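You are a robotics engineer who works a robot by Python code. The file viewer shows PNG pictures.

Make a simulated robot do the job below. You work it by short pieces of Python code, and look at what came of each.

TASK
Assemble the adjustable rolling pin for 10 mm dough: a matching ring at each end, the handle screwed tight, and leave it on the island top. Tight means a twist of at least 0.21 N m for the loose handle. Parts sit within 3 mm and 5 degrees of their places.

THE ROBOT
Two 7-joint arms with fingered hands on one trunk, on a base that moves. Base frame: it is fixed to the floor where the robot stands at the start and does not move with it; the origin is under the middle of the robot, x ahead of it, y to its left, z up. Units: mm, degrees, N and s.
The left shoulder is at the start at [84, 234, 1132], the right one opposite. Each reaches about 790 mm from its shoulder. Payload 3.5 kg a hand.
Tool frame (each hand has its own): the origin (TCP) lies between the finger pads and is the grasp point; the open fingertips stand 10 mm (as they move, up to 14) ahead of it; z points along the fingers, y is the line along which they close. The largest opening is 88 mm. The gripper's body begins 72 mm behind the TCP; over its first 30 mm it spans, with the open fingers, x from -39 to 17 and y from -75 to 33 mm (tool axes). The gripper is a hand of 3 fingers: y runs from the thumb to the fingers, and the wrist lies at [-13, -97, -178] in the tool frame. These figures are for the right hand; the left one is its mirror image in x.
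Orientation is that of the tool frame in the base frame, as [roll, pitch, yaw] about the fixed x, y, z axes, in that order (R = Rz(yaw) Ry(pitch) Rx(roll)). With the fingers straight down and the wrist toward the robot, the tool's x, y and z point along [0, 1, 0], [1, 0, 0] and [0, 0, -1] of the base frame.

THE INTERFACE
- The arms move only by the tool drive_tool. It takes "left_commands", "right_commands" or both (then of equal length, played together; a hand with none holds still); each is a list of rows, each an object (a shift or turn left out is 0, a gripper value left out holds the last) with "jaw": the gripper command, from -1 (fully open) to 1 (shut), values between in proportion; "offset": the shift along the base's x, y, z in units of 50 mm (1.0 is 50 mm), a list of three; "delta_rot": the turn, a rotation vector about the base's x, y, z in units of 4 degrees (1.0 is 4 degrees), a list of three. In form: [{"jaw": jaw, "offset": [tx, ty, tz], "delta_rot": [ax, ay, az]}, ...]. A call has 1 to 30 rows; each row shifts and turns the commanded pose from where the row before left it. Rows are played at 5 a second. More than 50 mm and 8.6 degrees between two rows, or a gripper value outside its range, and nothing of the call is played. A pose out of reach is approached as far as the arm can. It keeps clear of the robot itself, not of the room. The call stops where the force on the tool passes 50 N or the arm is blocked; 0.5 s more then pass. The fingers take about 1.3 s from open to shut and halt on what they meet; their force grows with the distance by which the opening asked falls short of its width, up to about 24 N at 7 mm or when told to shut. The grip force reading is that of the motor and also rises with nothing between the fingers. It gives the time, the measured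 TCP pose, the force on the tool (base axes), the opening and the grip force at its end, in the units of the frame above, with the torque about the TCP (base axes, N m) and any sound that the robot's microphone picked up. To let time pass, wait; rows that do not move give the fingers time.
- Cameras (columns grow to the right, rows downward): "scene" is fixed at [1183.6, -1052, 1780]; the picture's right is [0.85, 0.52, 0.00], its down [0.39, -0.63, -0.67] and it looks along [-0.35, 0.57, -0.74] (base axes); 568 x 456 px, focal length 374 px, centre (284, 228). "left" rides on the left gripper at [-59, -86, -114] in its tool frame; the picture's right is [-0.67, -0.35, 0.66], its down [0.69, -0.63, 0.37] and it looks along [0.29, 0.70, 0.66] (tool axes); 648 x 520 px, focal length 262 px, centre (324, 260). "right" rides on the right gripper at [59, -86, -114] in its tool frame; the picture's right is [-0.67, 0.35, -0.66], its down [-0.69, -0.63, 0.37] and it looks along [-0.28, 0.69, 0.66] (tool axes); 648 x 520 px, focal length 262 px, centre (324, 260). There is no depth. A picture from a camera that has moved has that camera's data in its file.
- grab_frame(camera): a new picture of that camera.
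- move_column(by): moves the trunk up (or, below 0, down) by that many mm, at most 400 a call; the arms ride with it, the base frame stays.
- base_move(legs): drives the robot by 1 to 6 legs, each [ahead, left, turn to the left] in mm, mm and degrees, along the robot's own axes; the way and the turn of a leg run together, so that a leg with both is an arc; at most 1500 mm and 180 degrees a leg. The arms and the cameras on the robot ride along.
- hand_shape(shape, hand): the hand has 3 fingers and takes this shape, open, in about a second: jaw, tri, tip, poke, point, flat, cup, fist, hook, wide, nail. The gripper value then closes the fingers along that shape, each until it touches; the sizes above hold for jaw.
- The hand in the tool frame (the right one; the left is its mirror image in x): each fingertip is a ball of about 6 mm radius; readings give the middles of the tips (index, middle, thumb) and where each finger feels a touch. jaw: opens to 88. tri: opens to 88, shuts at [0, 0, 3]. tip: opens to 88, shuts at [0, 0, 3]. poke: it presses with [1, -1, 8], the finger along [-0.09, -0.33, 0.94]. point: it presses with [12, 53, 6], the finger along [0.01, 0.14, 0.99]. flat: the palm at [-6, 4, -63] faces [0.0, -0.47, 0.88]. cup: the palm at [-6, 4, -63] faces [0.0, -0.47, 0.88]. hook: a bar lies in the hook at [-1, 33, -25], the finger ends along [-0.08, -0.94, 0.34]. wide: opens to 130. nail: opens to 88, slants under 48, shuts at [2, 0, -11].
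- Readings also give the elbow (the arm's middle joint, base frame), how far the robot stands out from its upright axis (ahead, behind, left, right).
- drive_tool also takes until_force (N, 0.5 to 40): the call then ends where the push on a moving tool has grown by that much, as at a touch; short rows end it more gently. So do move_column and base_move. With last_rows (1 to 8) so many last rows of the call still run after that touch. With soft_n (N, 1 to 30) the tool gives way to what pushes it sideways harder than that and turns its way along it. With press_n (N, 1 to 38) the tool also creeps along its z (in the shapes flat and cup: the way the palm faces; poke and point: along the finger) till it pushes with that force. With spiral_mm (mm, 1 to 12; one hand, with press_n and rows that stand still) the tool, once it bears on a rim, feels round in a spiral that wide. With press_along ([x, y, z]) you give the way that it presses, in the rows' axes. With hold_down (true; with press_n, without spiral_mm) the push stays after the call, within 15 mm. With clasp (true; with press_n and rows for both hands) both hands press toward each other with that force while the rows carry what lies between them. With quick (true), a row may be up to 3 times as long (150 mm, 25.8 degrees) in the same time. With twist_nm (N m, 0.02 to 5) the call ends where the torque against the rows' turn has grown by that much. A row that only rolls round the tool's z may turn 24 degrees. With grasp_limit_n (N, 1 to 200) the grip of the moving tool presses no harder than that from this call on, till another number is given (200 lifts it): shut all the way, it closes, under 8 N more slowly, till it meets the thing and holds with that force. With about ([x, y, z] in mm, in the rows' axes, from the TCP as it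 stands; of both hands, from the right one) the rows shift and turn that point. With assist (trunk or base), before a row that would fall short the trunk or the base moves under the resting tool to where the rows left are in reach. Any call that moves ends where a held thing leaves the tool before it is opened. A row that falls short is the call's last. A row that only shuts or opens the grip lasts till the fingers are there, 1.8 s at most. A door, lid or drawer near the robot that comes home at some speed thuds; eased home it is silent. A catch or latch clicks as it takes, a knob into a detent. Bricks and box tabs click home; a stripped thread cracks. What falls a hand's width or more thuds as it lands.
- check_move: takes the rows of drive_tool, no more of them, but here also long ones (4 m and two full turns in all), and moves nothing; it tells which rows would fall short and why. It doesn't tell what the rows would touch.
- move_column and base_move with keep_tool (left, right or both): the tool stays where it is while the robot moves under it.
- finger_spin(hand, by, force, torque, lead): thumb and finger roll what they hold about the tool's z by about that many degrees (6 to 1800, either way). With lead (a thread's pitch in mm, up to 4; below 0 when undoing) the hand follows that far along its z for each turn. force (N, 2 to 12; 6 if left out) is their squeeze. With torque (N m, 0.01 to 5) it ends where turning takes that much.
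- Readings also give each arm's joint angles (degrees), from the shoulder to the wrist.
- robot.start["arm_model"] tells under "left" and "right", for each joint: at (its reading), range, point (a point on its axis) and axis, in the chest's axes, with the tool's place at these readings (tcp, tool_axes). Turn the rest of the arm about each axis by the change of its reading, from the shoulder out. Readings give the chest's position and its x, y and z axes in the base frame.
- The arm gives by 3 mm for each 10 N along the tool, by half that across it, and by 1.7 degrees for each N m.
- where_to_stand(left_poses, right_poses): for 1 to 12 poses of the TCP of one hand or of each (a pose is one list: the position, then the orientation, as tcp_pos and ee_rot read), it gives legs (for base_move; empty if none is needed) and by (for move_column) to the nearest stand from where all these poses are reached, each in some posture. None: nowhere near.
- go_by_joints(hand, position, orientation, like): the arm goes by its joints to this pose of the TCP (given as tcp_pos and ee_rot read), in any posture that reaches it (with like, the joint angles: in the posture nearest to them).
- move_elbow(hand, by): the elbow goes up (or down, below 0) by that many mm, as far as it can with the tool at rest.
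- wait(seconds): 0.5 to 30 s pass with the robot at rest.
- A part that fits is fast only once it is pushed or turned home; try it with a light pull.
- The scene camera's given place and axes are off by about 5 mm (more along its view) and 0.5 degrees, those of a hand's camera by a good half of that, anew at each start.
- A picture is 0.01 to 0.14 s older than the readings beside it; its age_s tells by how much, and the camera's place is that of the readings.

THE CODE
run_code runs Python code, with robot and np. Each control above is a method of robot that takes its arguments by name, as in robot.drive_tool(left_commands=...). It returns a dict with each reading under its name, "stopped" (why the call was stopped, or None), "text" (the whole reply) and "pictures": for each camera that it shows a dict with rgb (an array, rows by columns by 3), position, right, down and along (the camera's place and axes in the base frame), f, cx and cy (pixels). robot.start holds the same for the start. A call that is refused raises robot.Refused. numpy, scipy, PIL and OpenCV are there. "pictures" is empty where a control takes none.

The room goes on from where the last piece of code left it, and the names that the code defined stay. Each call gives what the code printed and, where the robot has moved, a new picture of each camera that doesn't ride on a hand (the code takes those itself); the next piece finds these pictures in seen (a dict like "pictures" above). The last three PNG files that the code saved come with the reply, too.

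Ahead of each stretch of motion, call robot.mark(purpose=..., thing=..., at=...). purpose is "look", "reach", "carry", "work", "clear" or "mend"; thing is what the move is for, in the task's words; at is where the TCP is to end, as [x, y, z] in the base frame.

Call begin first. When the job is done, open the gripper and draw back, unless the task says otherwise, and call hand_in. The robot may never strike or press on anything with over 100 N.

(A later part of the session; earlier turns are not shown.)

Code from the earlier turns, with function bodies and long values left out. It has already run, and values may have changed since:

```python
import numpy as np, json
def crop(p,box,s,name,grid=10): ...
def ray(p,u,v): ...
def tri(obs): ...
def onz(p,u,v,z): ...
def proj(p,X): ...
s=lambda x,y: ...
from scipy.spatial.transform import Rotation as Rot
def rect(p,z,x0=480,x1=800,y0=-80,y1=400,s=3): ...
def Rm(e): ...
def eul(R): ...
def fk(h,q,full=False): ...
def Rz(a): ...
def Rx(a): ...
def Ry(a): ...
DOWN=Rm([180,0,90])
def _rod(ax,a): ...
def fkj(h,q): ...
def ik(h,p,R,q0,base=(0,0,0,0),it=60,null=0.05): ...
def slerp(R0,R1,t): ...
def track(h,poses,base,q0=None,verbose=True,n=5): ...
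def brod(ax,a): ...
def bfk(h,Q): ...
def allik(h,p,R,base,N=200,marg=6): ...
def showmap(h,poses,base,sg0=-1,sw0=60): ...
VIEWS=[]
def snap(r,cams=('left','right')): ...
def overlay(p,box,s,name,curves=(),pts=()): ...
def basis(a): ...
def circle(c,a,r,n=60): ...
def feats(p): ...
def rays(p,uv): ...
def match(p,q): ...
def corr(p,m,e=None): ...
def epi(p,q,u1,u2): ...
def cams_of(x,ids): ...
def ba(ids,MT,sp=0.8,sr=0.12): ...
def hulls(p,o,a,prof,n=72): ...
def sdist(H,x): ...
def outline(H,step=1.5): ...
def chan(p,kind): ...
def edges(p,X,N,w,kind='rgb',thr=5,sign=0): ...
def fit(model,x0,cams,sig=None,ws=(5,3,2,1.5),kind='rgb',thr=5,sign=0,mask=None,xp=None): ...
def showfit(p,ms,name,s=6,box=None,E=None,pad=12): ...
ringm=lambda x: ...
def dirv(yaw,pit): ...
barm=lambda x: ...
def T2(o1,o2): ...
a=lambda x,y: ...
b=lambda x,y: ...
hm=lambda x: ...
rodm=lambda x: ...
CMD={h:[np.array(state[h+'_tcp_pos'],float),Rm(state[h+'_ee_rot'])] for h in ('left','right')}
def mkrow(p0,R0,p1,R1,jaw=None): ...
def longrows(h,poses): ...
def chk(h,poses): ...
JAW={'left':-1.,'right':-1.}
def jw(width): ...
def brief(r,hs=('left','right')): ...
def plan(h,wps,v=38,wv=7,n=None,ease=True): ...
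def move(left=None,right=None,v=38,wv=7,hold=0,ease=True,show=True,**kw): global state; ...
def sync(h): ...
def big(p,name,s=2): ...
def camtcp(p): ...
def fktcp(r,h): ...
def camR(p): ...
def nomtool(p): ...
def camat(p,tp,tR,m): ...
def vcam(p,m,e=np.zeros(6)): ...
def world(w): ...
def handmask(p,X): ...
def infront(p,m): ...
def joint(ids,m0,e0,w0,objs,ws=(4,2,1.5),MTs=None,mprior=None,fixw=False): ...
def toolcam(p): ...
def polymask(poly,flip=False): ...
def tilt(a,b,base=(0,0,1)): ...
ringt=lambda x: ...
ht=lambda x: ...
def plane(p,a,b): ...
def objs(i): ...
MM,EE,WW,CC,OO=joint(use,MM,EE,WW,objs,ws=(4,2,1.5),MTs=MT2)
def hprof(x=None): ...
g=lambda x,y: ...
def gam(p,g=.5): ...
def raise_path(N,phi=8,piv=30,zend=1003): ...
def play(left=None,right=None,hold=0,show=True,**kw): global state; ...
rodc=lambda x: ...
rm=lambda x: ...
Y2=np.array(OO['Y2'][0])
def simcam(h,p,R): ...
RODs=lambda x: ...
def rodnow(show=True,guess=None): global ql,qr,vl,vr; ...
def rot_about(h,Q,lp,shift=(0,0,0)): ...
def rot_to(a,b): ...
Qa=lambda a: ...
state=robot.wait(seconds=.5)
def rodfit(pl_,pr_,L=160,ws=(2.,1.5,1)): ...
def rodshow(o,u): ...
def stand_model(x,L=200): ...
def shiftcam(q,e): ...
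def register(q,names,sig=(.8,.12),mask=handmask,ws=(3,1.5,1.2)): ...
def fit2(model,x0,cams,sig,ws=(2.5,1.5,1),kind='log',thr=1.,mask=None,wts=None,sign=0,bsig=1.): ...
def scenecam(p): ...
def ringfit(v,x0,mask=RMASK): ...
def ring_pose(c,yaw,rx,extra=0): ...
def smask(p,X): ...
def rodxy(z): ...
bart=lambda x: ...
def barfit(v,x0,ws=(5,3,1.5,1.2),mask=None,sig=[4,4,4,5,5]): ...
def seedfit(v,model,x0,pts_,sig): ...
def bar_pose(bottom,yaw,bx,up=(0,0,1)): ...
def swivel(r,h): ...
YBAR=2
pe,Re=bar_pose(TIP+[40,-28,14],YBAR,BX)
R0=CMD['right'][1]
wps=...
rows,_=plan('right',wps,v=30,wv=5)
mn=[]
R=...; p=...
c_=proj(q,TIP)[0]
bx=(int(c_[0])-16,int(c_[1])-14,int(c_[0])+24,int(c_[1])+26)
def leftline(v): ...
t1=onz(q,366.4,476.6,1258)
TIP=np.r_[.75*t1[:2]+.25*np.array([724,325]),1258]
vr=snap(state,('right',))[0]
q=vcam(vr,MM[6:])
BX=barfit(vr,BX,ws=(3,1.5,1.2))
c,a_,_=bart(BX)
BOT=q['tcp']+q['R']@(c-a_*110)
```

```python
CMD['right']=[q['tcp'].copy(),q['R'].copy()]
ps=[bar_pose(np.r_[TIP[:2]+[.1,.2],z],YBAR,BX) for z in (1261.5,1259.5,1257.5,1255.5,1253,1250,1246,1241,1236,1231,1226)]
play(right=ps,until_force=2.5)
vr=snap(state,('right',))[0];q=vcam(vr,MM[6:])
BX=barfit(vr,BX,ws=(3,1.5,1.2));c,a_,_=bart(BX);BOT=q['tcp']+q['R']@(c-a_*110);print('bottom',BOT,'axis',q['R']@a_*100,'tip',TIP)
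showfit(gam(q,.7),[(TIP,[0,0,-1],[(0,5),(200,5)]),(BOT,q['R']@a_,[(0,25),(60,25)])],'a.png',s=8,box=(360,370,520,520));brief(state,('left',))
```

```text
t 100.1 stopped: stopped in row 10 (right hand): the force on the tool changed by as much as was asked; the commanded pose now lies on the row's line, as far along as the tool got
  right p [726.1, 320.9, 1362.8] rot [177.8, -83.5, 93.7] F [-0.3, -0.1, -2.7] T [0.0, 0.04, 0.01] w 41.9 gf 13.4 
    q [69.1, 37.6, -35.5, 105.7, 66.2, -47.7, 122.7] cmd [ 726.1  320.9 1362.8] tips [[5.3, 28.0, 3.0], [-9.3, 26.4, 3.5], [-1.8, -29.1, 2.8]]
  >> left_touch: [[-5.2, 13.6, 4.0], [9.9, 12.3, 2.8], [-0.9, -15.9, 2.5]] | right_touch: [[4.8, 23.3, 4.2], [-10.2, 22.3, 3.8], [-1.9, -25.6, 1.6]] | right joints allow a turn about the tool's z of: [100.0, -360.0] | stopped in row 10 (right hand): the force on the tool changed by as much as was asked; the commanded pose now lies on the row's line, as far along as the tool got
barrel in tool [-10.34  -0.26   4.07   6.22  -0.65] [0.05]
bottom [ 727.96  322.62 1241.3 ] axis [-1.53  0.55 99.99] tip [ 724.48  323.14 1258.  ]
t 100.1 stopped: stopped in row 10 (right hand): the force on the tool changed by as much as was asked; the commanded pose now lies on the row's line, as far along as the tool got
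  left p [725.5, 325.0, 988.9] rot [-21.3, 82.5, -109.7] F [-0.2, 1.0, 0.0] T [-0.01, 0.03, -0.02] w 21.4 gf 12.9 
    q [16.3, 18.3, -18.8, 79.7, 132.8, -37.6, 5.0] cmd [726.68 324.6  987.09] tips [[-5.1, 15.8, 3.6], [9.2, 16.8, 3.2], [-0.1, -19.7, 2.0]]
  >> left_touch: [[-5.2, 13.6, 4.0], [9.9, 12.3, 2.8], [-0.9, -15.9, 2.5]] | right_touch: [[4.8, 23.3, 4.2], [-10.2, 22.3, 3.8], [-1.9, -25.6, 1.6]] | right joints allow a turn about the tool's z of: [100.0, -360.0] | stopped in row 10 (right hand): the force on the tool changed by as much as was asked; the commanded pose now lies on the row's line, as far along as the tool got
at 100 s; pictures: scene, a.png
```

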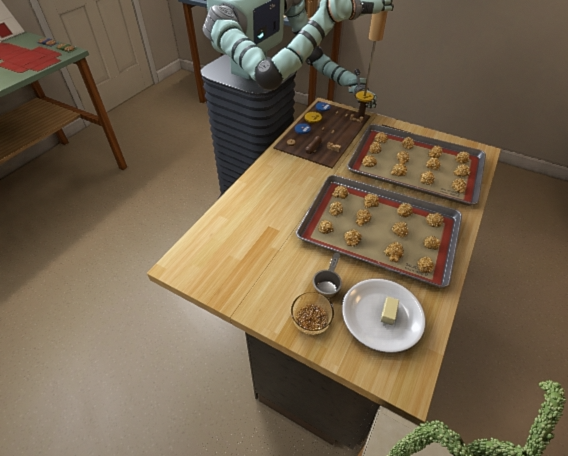

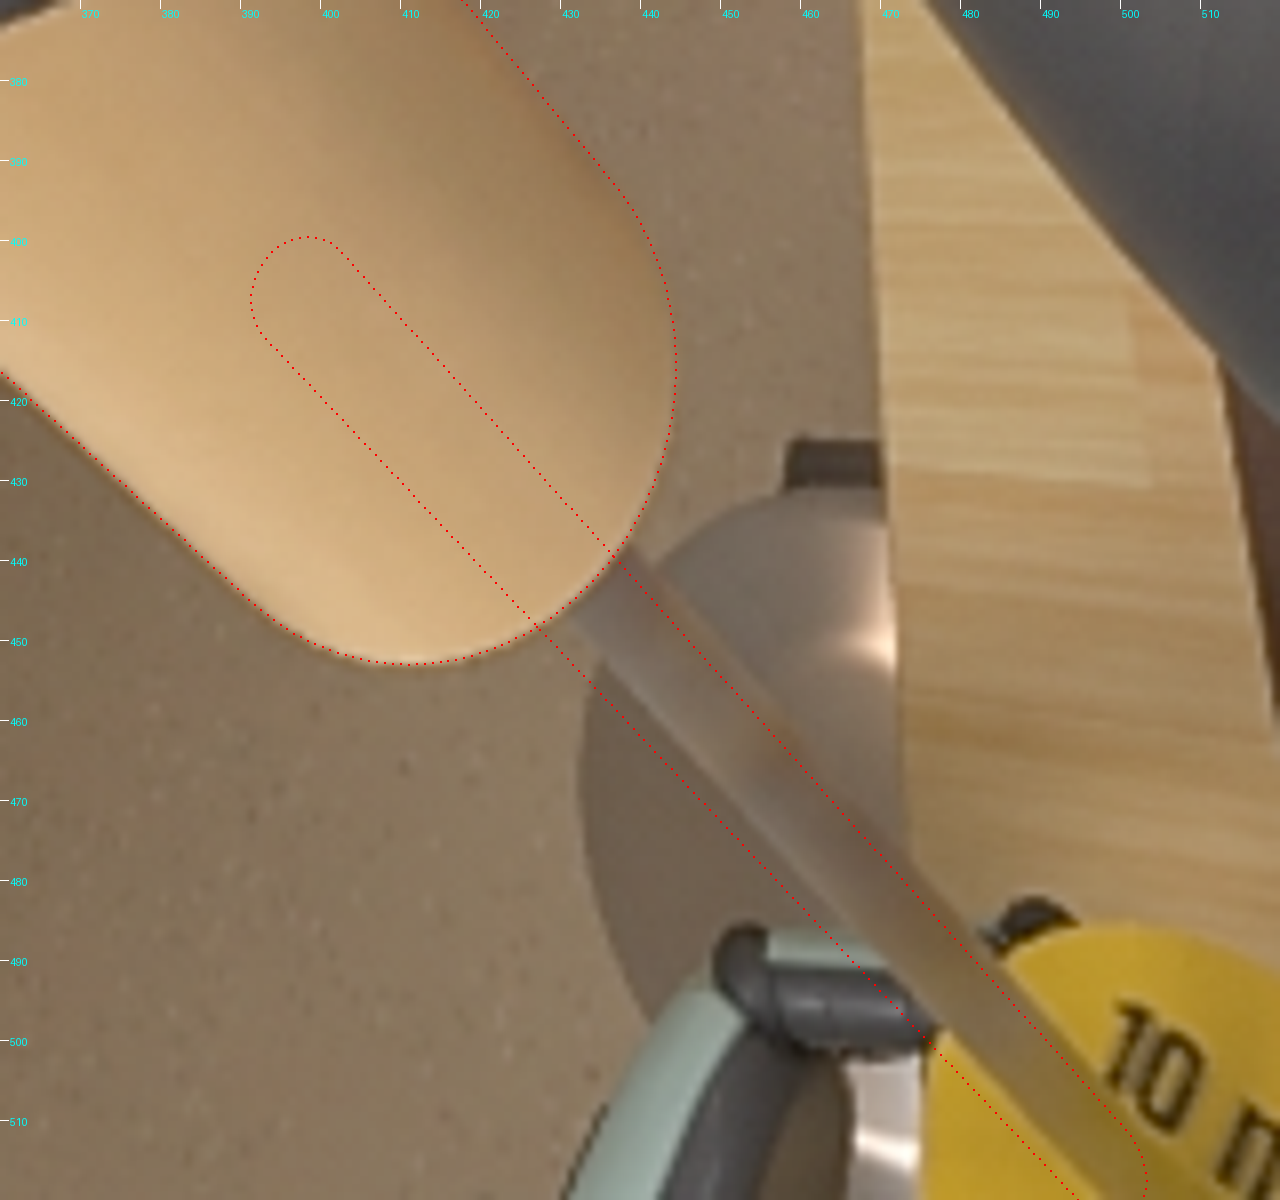

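```python
sync('left');CMD['left']=[CMD['left'][0],CMD['left'][1]]
move(left=[(CMD['left'][0]+[0,0,-1.2],CMD['left'][1])],hold=2)
CMD['right']=[q['tcp'].copy(),q['R'].copy()]
BXm=BX.copy();BXm[3:]=[6.6,0]
ps=[bar_pose(np.r_[724.8,323.6,z],YBAR,BXm) for z in np.linspace(1236,1130,13)]
play(right=ps,until_force=5)
vr=snap(state,('right',))[0];q=vcam(vr,MM[6:])
BX=barfit(vr,BX,ws=(4,2,1.2));c,a_,_=bart(BX);BOT=q['tcp']+q['R']@(c-a_*110);print('bottom',BOT,'axis',q['R']@a_*100);brief(state,('left',))
```

```text
t 100.7 stopped: None
  left p [725.3, 325.2, 988.7] rot [-20.1, 82.7, -108.5] F [-0.4, -0.1, 2.0] T [0.0, -0.01, 0.0] w 21.4 gf 13.4 
    q [16.3, 18.2, -18.7, 79.6, 132.9, -37.8, 4.9] cmd [725.5 325.  987.7] tips [[-5.1, 15.8, 3.6], [9.2, 16.8, 3.2], [-0.1, -19.7, 2.0]]
  >> left_mean force: [0.66, -0.62, 2.99] | left_touch: [[-4.6, 12.8, 4.5], [9.2, 13.2, 2.7], [-1.1, -17.4, 3.3]] | right_mean force: [-0.3, -0.44, -2.48] | right_touch: [[4.9, 23.3, 3.6], [-9.6, 23.4, 4.5], [-1.1, -25.2, 2.1]] | left joints allow a turn about the tool's z of: [60.0, -140.0]
t 105.5 stopped: None
  right p [725.4, 321.7, 1251.8] rot [178.4, -83.5, 93.7] F [0.5, -0.6, -2.8] T [-0.03, 0.02, 0.03] w 42.4 gf 13.2 
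    q [54.4, 33.9, -38.5, 107.2, 55.2, -38.2, 114.6] cmd [ 725.16  320.75 1250.74] tips [[5.3, 28.0, 3.0], [-8.8, 27.1, 3.9], [-1.2, -28.8, 3.0]]
  >> left_touch: [[-5.4, 12.9, 4.1], [8.9, 12.8, 3.5], [-1.3, -15.5, 1.9]] | right_touch: [[5.1, 22.2, 4.2], [-8.7, 23.2, 2.8], [-0.8, -25.8, 2.0]] | right joints allow a turn about the tool's z of: [110.0, -360.0]
barrel in tool [-9.82 -0.67  3.77  5.67  0.04] [0.05]
bottom [ 724.12  322.29 1131.52] axis [-0.37  1.52 99.99]
t 105.5 stopped: None
  left p [725.3, 325.2, 988.6] rot [-20.5, 82.6, -108.9] F [-0.2, 0.6, 3.3] T [0.02, 0.02, -0.02] w 21.4 gf 13.0 
    q [16.4, 18.2, -18.6, 79.5, 132.9, -37.9, 4.8] cmd [725.5 325.  987.7] tips [[-5.1, 15.8, 3.6], [9.2, 16.8, 3.2], [-0.1, -19.7, 2.0]]
  >> left_touch: [[-5.4, 12.9, 4.1], [8.9, 12.8, 3.5], [-1.3, -15.5, 1.9]] | right_touch: [[5.1, 22.2, 4.2], [-8.7, 23.2, 2.8], [-0.8, -25.8, 2.0]] | right joints allow a turn about the tool's z of: [110.0, -360.0]
at 106 s; pictures: scene, a.png
```

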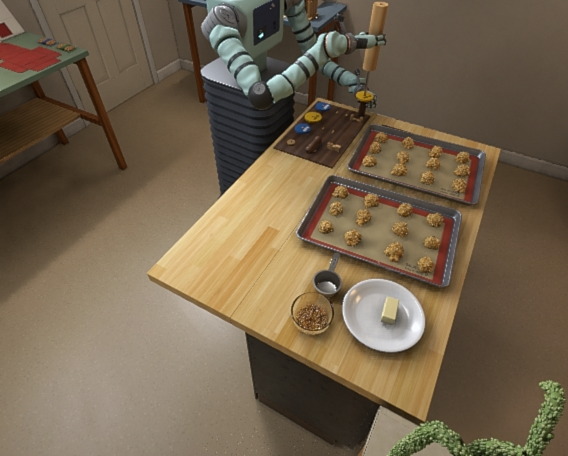

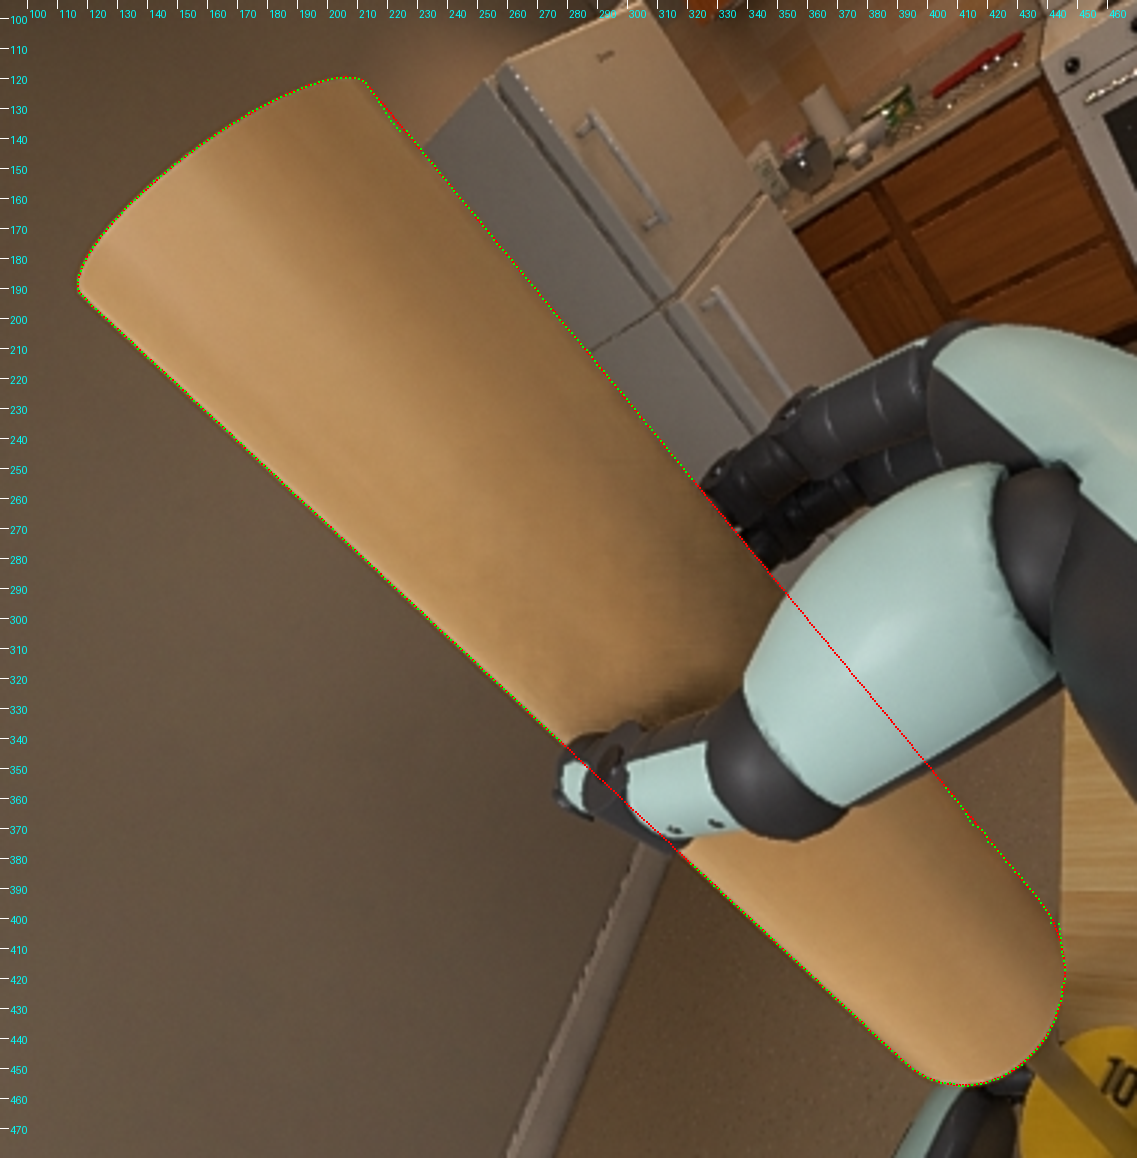

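```python
CMD['right']=[q['tcp'].copy(),q['R'].copy()]
BXm=BX.copy();BXm[3:]=[6.4,0]
ps=[bar_pose(np.r_[725.2,323.6,z],YBAR,BXm) for z in list(np.linspace(1123,1027,11))+[1023.5,1021.5,1020]]
play(right=ps,until_force=7,hold=2)
vl,vr=snap(state);q=vcam(vr,MM[6:])
BX=barfit(vr,BX,ws=(4,2,1.2));c,a_,_=bart(BX);BOT=q['tcp']+q['R']@(c-a_*110);print('bottom',BOT,'axis',q['R']@a_*100);brief(state,('left',));big(gam(vl,.8),'b.png')
```

```text
t 110.8 stopped: None
  right p [725.6, 319.7, 1141.0] rot [-177.5, -83.3, 89.5] F [-1.1, -0.3, -2.3] T [0.02, 0.01, 0.02] w 42.4 gf 12.9 
    q [43.9, 31.4, -44.2, 101.1, 49.1, -23.7, 102.0] cmd [ 725.96  320.97 1140.18] tips [[5.0, 26.4, 2.8], [-8.8, 27.1, 3.9], [-1.2, -28.8, 3.0]]
  >> left_mean force: [0.46, -0.67, 3.09] | left_touch: [[-4.9, 12.0, 4.0], [9.0, 12.7, 3.5], [0.1, -15.6, 2.6]] | right_mean force: [0.19, -0.38, -2.31] | right_touch: [[4.8, 23.0, 4.0], [-8.5, 23.7, 3.1], [-1.5, -25.4, 2.7]] | right joints allow a turn about the tool's z of: [120.0, -130.0]
barrel in tool [-9.9  -0.68  3.87  6.5  -0.1 ] [0.05]
bottom [ 724.02  321.53 1020.15] axis [  0.33   0.43 100.  ]
t 110.8 stopped: None
  left p [725.4, 325.1, 988.5] rot [-20.5, 82.6, -108.9] F [0.9, 0.2, 4.2] T [-0.02, 0.01, 0.01] w 21.8 gf 12.3 
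    q [16.4, 18.1, -18.6, 79.5, 132.9, -37.9, 4.8] cmd [725.5 325.  987.7] tips [[-5.1, 15.8, 3.6], [9.2, 16.8, 3.2], [0.0, -20.2, 3.2]]
  >> left_mean force: [0.46, -0.67, 3.09] | left_touch: [[-4.9, 12.0, 4.0], [9.0, 12.7, 3.5], [0.1, -15.6, 2.6]] | right_mean force: [0.19, -0.38, -2.31] | right_touch: [[4.8, 23.0, 4.0], [-8.5, 23.7, 3.1], [-1.5, -25.4, 2.7]] | right joints allow a turn about the tool's z of: [120.0, -130.0]
at 111 s; pictures: scene, a.png, b.png
```

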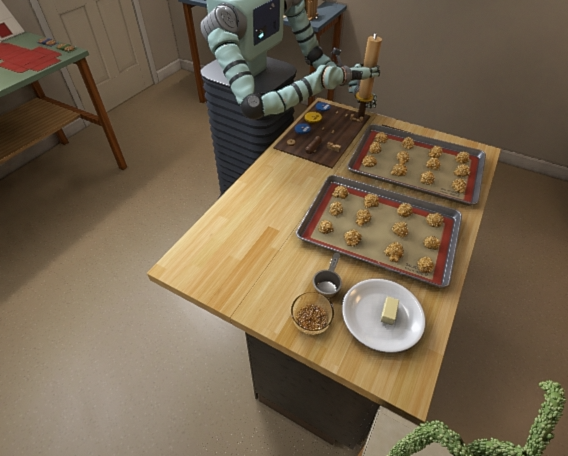

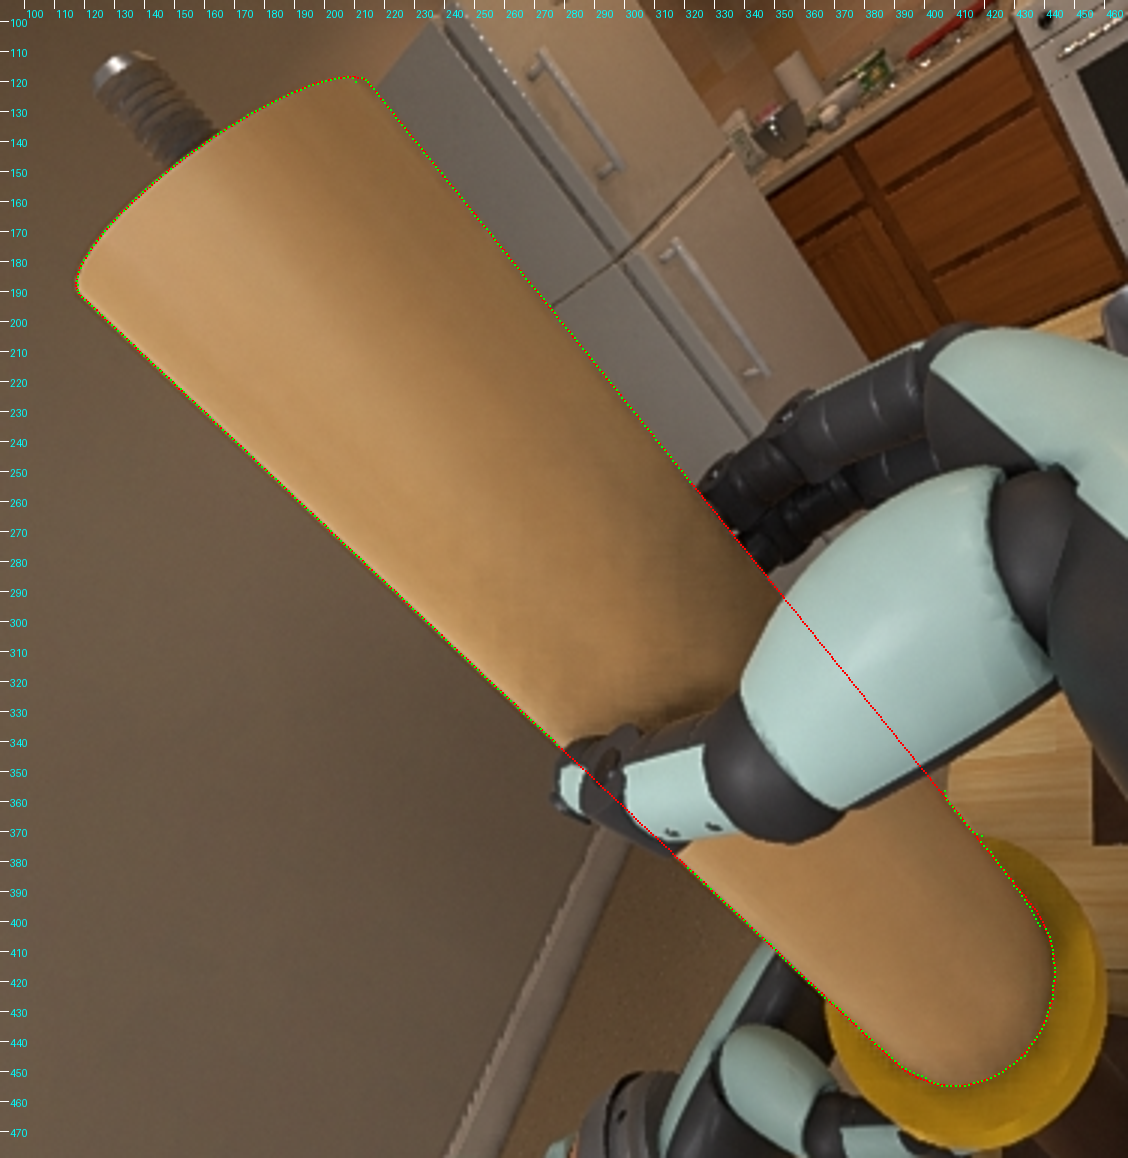

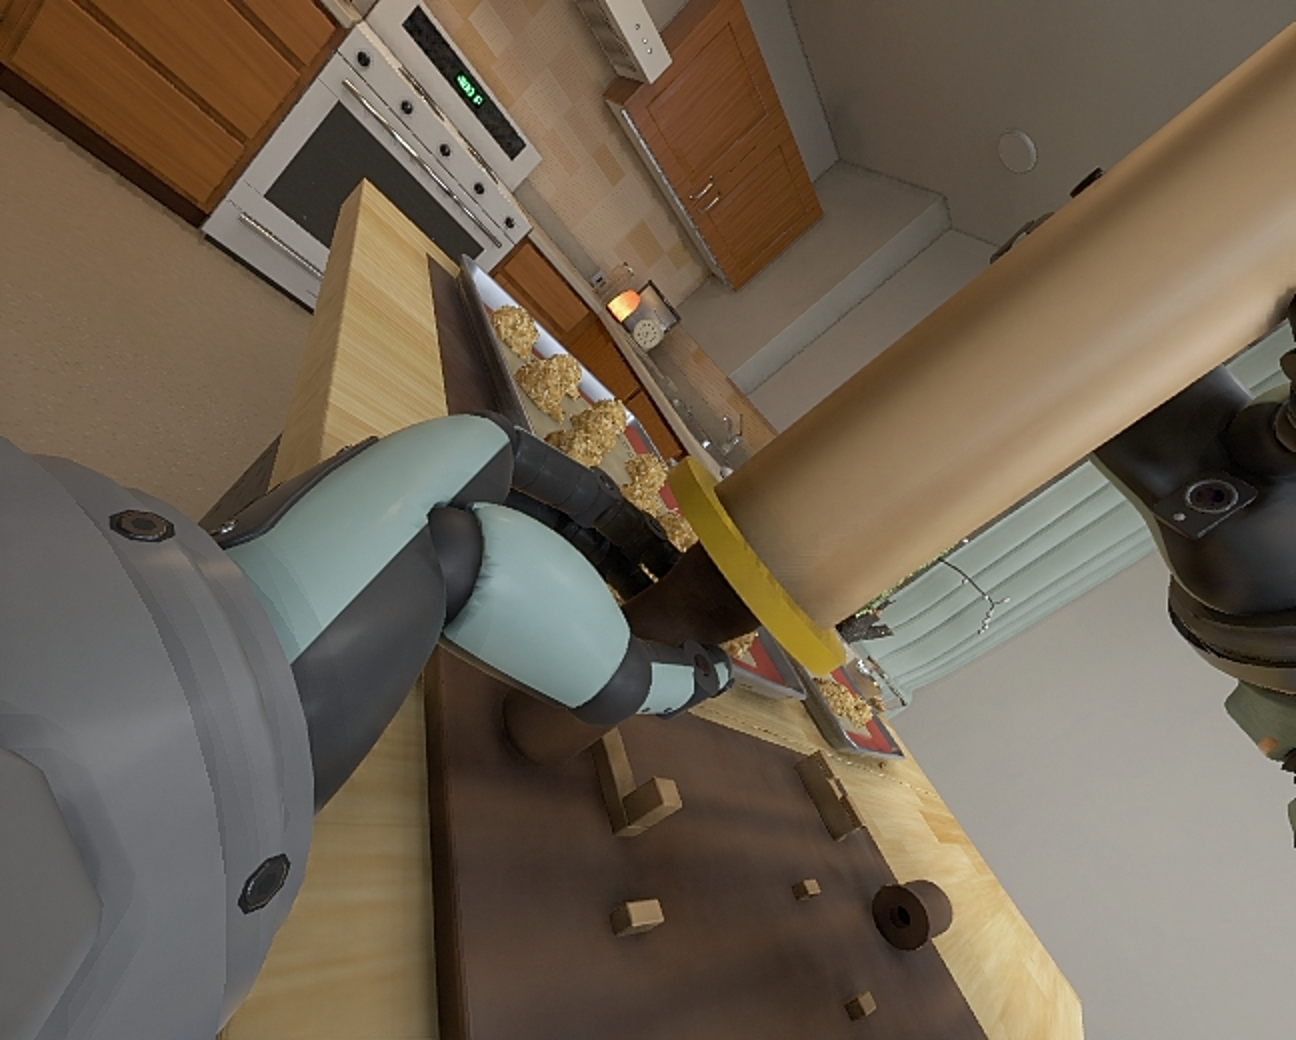

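```python
p,R=CMD['right']
move(right=[(p+[0,0,-.9],R)],show=False)
robot.mark(purpose='clear',thing='barrel',at=(p-R[:,2]*60).tolist())
move(right=[(CMD['right'][0],R,jw(66))],hold=3)
vr=snap(state,('right',))[0];q=vcam(vr,MM[6:])
BX=barfit(vr,BX,ws=(4,2,1.2));c,a_,_=bart(BX);BOT=q['tcp']+q['R']@(c-a_*110);print('bottom',BOT,'axis',q['R']@a_*100)
RY2=Rz(25)@DOWN
print(robot.check_move(right_commands=longrows('right',[(p-R[:,2]*55,R),(np.array([640,215,1080.]),slerp(R,RY2,.55)),(Y2+[0,0,55],RY2),(Y2,RY2),(Y2+[0,0,50],RY2),(np.array([680,220,1270.]),RY2),(np.array([725,323,1270.]),RY2),(np.array([725,323,1246.]),RY2)]))['text'])
```

```text
t 113.0 stopped: None
  right p [725.6, 319.5, 1139.2] rot [-177.5, -83.3, 89.5] F [-1.0, 0.4, 0.3] T [0.02, 0.03, 0.01] w 67.8 gf 0.0 
    q [43.8, 31.5, -44.3, 101.1, 49.1, -23.5, 101.9] cmd [ 725.96  320.97 1139.28] tips [[5.4, 39.1, 2.9], [-8.9, 39.2, 1.9], [-0.4, -39.9, 2.5]]
  >> left_mean force: [0.52, -0.18, 3.08] | left_touch: [[-4.6, 12.8, 3.4], [9.0, 12.9, 2.0], [-0.5, -16.8, 2.7]] | right_mean force: [-0.08, 0.14, 0.02] | right joints allow a turn about the tool's z of: [120.0, -130.0]
barrel in tool [-9.16 -0.87  3.85  6.73 -0.45] [0.06]
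bottom [ 724.66  322.36 1019.05] axis [ -0.2   -0.04 100.  ]
every row is in reach
right fingertips at the last pose, as now bent (base frame): [[758.0, 343.0, 1242.0], [763.0, 330.0, 1243.0], [688.0, 305.0, 1244.0]]
at 113 s; pictures: scene, a.png
```

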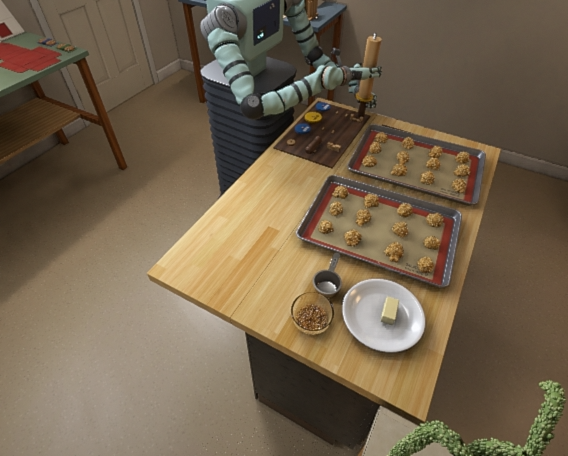

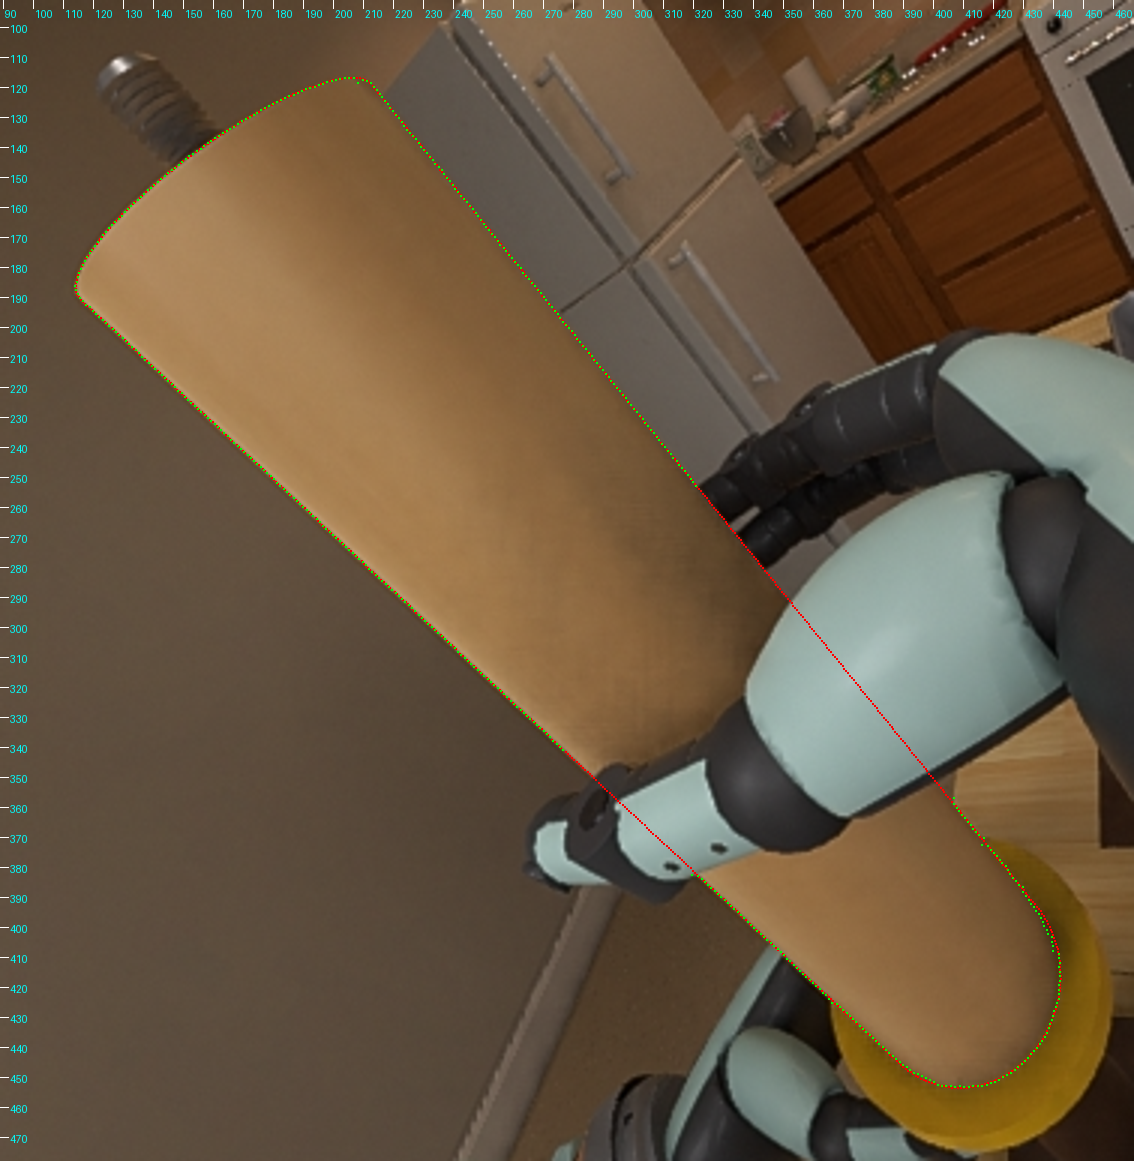

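```python
CMD['right']=[q['tcp'].copy(),q['R'].copy()];p,R=CMD['right']
GR=Y2-RY2@[-1.5,-.3,2.7]
robot.mark(purpose='reach',thing='second 10 mm ring',at=GR.tolist())
move(right=[(p-R[:,2]*50,R,jw(72)),(np.array([650,215,1085.]),slerp(R,RY2,.5),jw(80)),(GR+[0,0,55],RY2,jw(83))],v=28,wv=6,hold=1)
vr=snap(state,('right',))[0];qr=register(vcam(vr,MM[6:]),['B2','Y2']);print(qr['tcp'],CMD['right'][0]);big(gam(vr,.8),'a.png')
```

```text
t 117.3 stopped: None
  right p [561.3, 196.1, 992.8] rot [179.9, -0.2, 115.4] F [0.2, 0.3, -0.4] T [0.01, 0.01, 0.0] w 81.2 gf 0.2 
    q [65.4, 50.0, -81.6, 135.8, 56.7, -90.2, 107.6] cmd [563.11 195.69 992.67] tips [[5.3, 44.9, 2.9], [-9.7, 47.1, 3.3], [-0.2, -47.4, 1.5]]
  >> left_touch: [[-3.1, 11.3, 4.2], [8.8, 12.5, 2.9], [0.1, -17.0, 2.9]] | right joints allow a turn about the tool's z of: [40.0, -50.0]
registered [ 0.69 -0.04  0.28  0.08  0.04 -0.12] {'B2': 0.08, 'Y2': 0.11}
[562.34 195.55 993.61] [563.11 195.69 992.67]
at 117 s; pictures: scene, a.png
```

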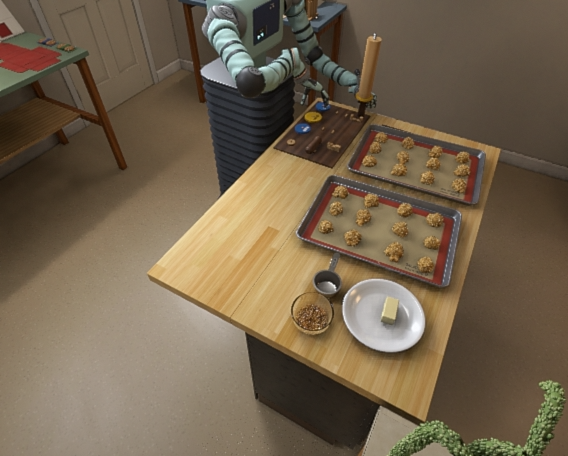

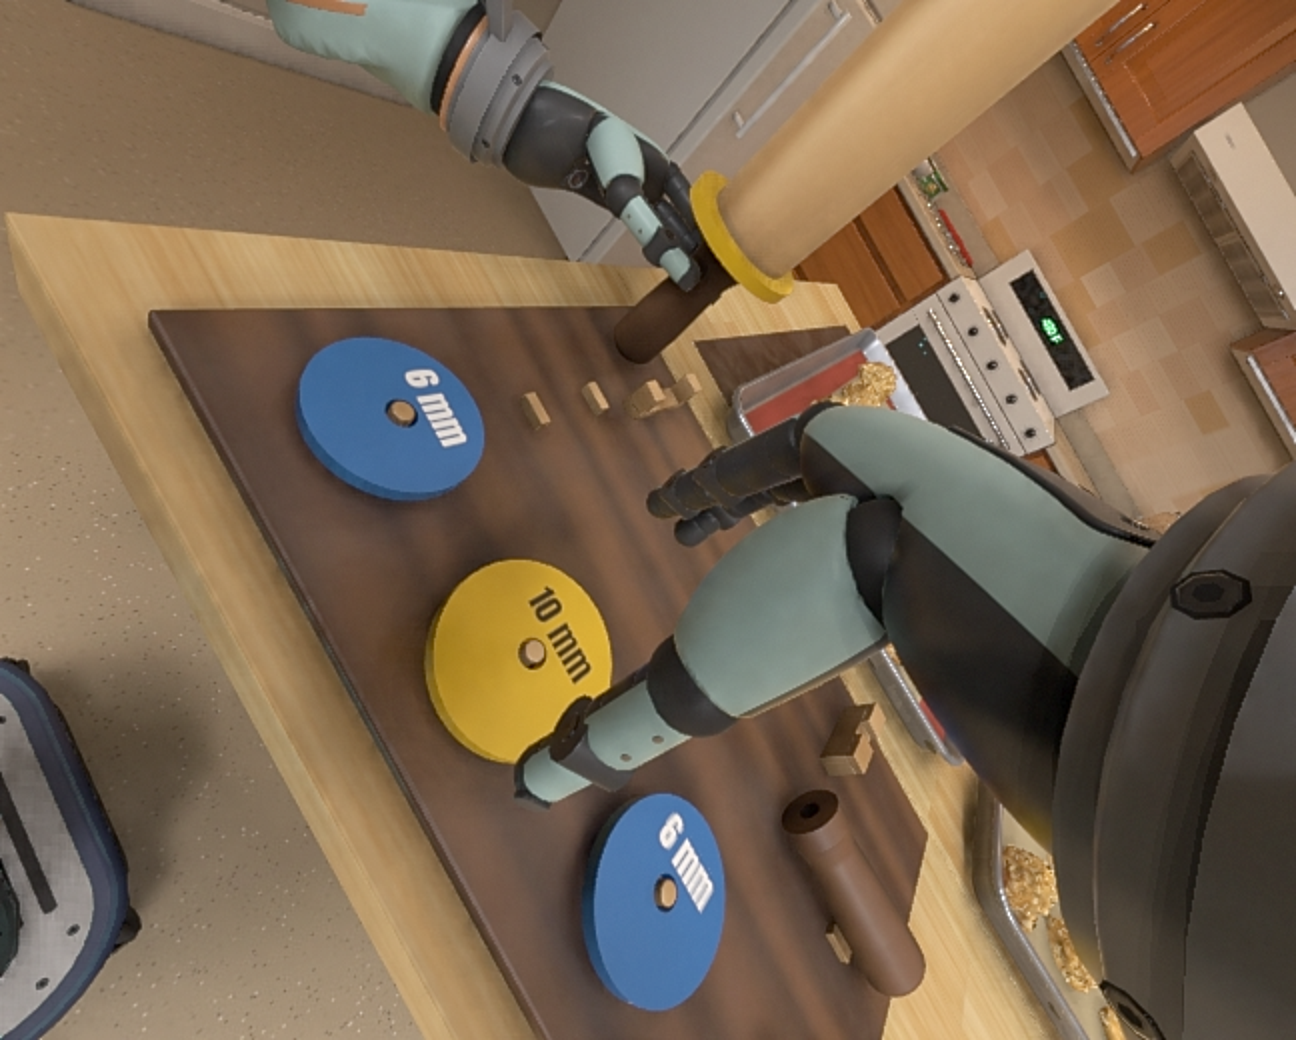

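```python
print(CMD, JAW)
print(GR, eul(RY2))
print(qr.keys() if isinstance(qr,dict) else type(qr))
print(state.keys())
```

```text
{'left': [array([725.5, 325. , 987.7]), array([[-0.04,  1.  ,  0.03],
       [-0.12,  0.02, -0.99],
       [-0.99, -0.05,  0.12]])], 'right': [array([563.11, 195.69, 992.67]), array([[-0.42,  0.91,  0.  ],
       [ 0.91,  0.42,  0.  ],
       [ 0.  ,  0.  , -1.  ]])]} {'left': 1, 'right': -0.8863636363636365}
[563.11 195.69 937.67] [180.   0. 115.]
dict_keys(['rgb', 'id', 'cam', 'f', 'cx', 'cy', 'position', 'right', 'down', 'along', 'tcp', 'R'])
dict_keys(['stopped', 'text', 't', 'left_tcp_pos', 'left_ee_rot', 'left_wrist_force', 'left_wrist_torque', 'left_gripper_width', 'left_gripper_force', 'left_shape', 'left_fingertips', 'left_touch', 'left_joint angles', 'left_elbow', 'right_tcp_pos', 'right_ee_rot', 'right_wrist_force', 'right_wrist_torque', 'right_gripper_width', 'right_gripper_force', 'right_shape', 'right_fingertips', 'right_joint angles', 'right_elbow', "right joints allow a turn about the tool's z of", 'trunk travel left (down, up)', 'robot x, y, heading', 'stands out', 'chest position', 'chest axes', 'pictures'])
at 117 s; pictures: none, as the robot has not moved
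```

```python
vl,vr,vs=snap(state,('left','right','scene'))
big(vl,'l.png');big(vr,'r.png');big(vs,'s.png')
print(state['text'])
print(qr['tcp'],eul(qr['R']))
```

```text
t: 117.3
left_tcp_pos: [725.0, 325.0, 988.7]
left_ee_rot: [-19.9, 82.8, -108.3]
left_wrist_force: [-0.3, 0.4, 3.9]
left_wrist_torque: [0.02, -0.02, -0.02]
left_gripper_width: 21.6
left_gripper_force: 13.3
left_shape: jaw
left_fingertips: [[-4.3, 15.8, 3.7], [9.2, 16.8, 3.2], [0.0, -20.2, 3.2]]
left_touch: [[-3.1, 11.3, 4.2], [8.8, 12.5, 2.9], [0.1, -17.0, 2.9]]
left_joint angles: [16.4, 18.1, -18.6, 79.4, 133.0, -38.0, 4.7]
left_elbow: [350.3, 581.2, 999.3]
right_tcp_pos: [561.3, 196.1, 992.8]
right_ee_rot: [179.9, -0.2, 115.4]
right_wrist_force: [0.2, 0.3, -0.4]
right_wrist_torque: [0.01, 0.01, 0.0]
right_gripper_width: 81.2
right_gripper_force: 0.2
right_shape: jaw
right_fingertips: [[5.3, 44.9, 2.9], [-9.7, 47.1, 3.3], [-0.2, -47.4, 1.5]]
right_joint angles: [65.4, 50.0, -81.6, 135.8, 56.7, -90.2, 107.6]
right_elbow: [497.0, -141.0, 1214.1]
right joints allow a turn about the tool's z of: [40.0, -50.0]
trunk travel left (down, up): [-347.0, 107.0]
robot x, y, heading: [216.3, 259.4, -0.3]
stands out: [554.0, 258.0, 388.0, 468.0]
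chest position: [201.4, 262.2, 1272.1]
chest axes: [[0.9994, -0.0063, -0.0336], [0.0063, 1.0, 0.0001], [0.0336, -0.0004, 0.9994]]
[562.34 195.55 993.61] [179.93  -0.26 115.22]
at 117 s; pictures: l.png, r.png, s.png
```

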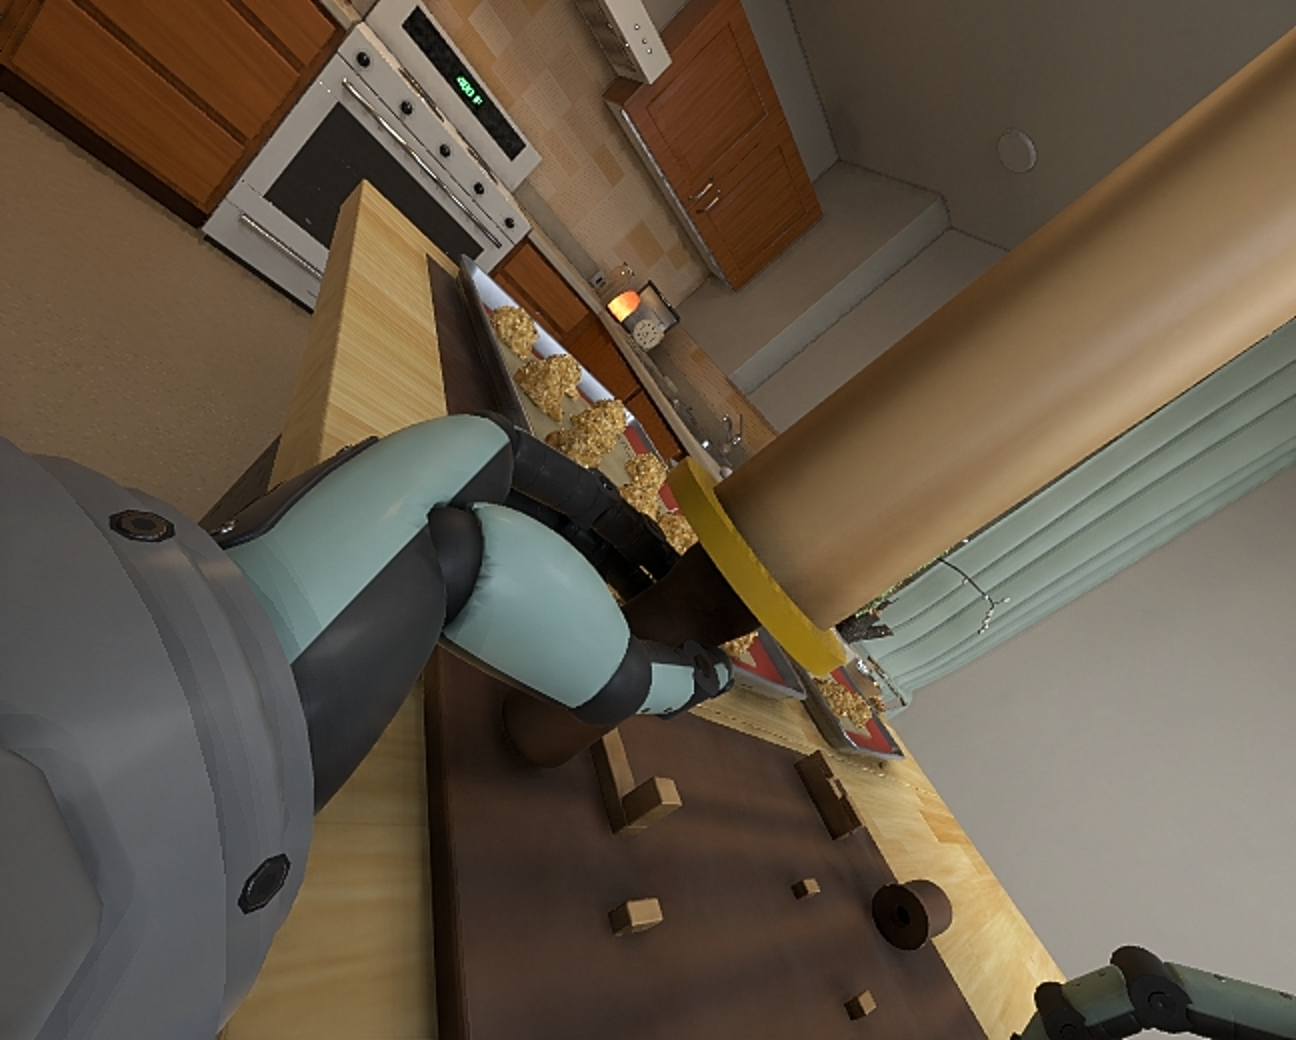

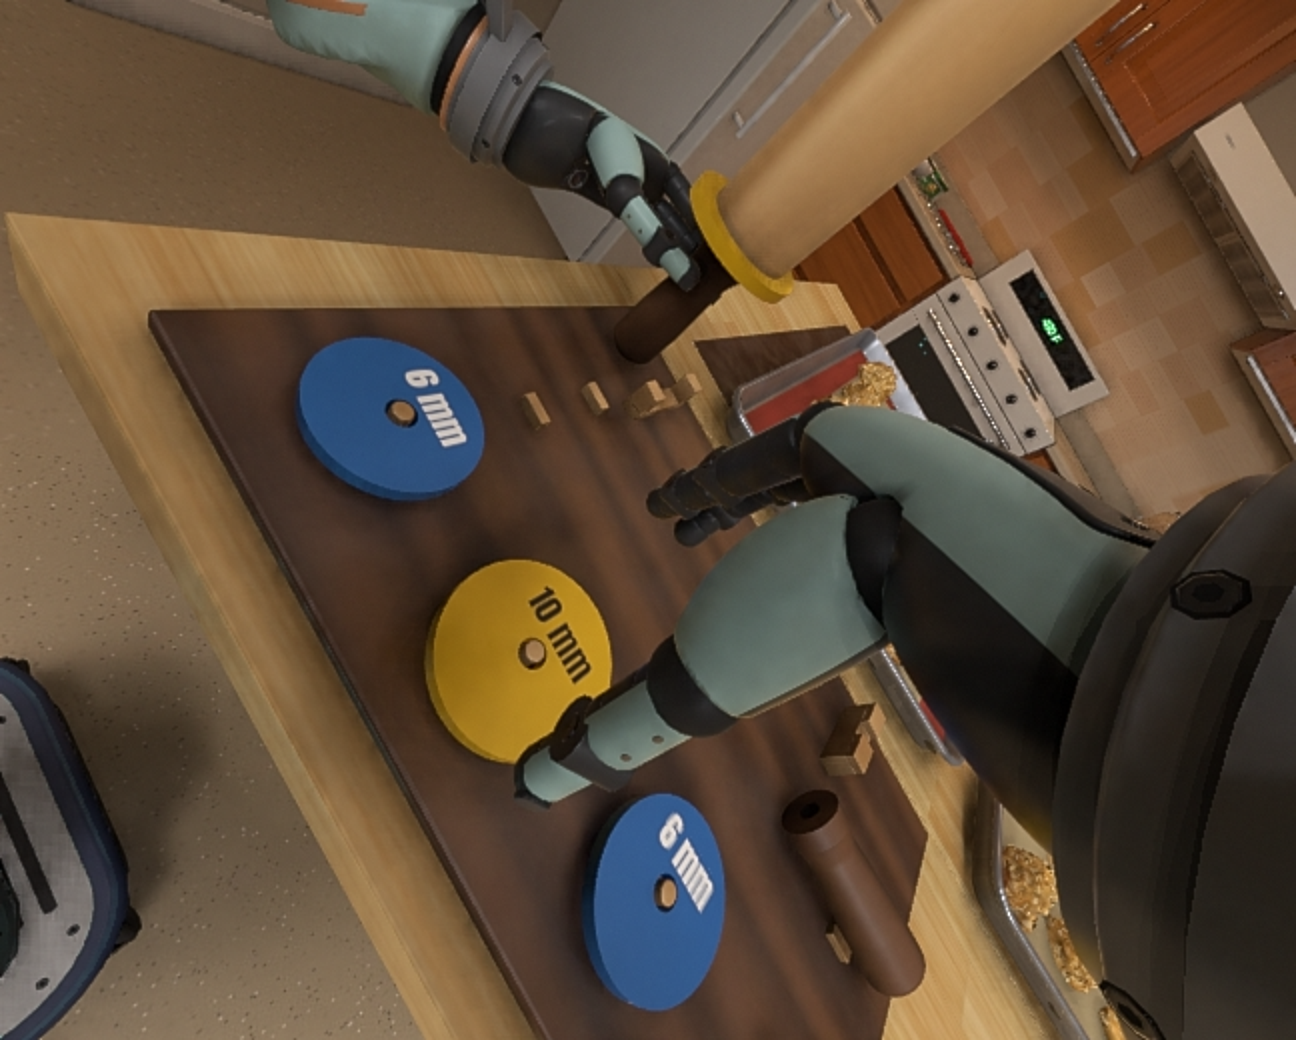

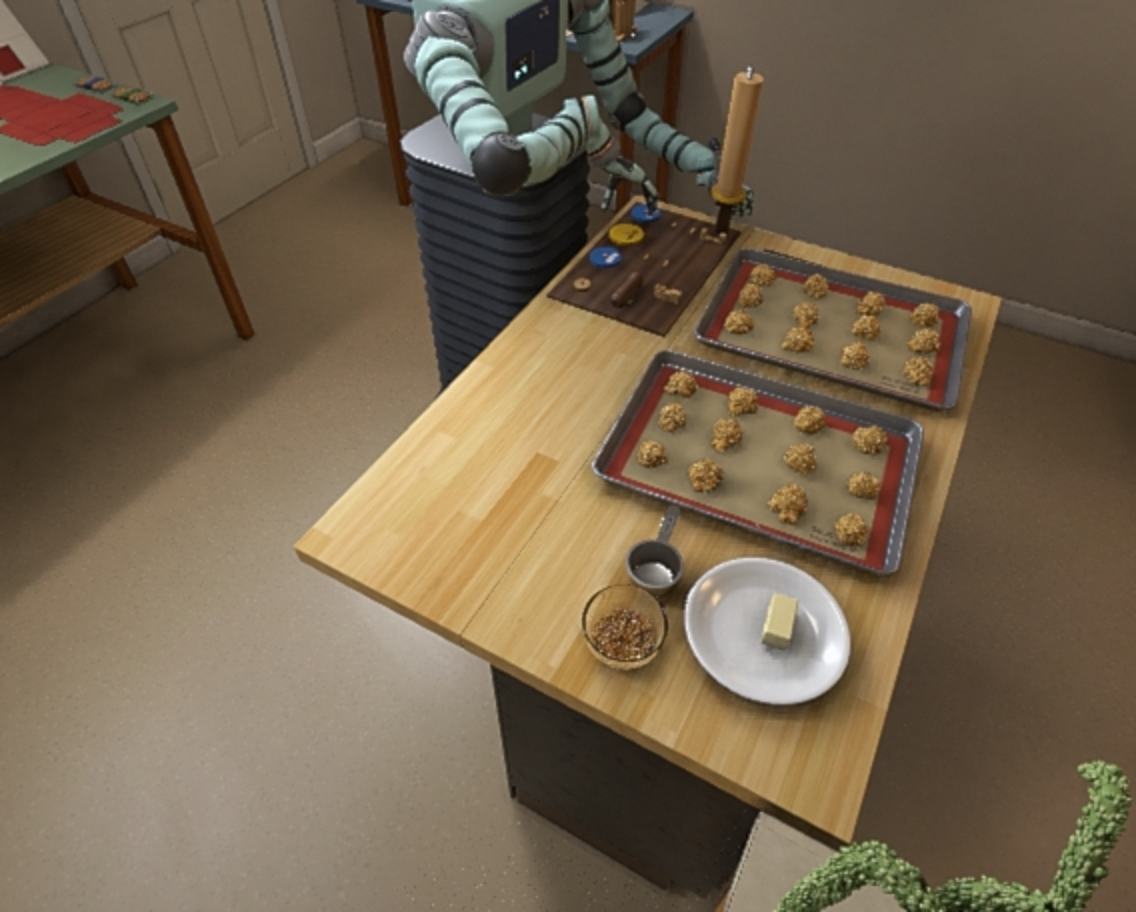

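```python
CMD['right']=[qr['tcp'].copy(),qr['R'].copy()]
robot.mark(purpose='reach',thing='second 10 mm ring',at=[float(x) for x in GR])
r=move(right=[(GR,RY2)],v=22)
vr,=snap(state,('right',));big(vr,'r.png')
qr=register(vr,['B1','B2','Y2','HL']);print(qr['tcp'],eul(qr['R']),'target',GR)
```

```text
t 118.5 stopped: None
  right p [561.3, 196.4, 937.4] rot [-180.0, -0.2, 114.7] F [0.4, 0.9, -0.3] T [0.04, -0.02, 0.02] w 81.2 gf 0.0 
    q [59.4, 47.1, -85.9, 129.8, 45.9, -85.4, 106.1] cmd [563.11 195.69 937.67] tips [[5.3, 44.9, 2.9], [-9.7, 47.1, 3.3], [-0.2, -47.4, 1.5]]
  >> left_touch: [[-4.3, 11.8, 4.1], [8.8, 12.4, 3.3], [-0.1, -16.8, 2.7]] | right joints allow a turn about the tool's z of: [50.0, -60.0]
registered [ 2.04 -2.23 -2.83 -0.03 -0.17  0.21] {'B1': 0.1, 'B2': 0.07, 'Y2': 0.18, 'HL': 0.81}
[563.75 194.49 934.87] [179.86  -0.1  114.91] target [563.11 195.69 937.67]
at 119 s; pictures: scene, r.png
```

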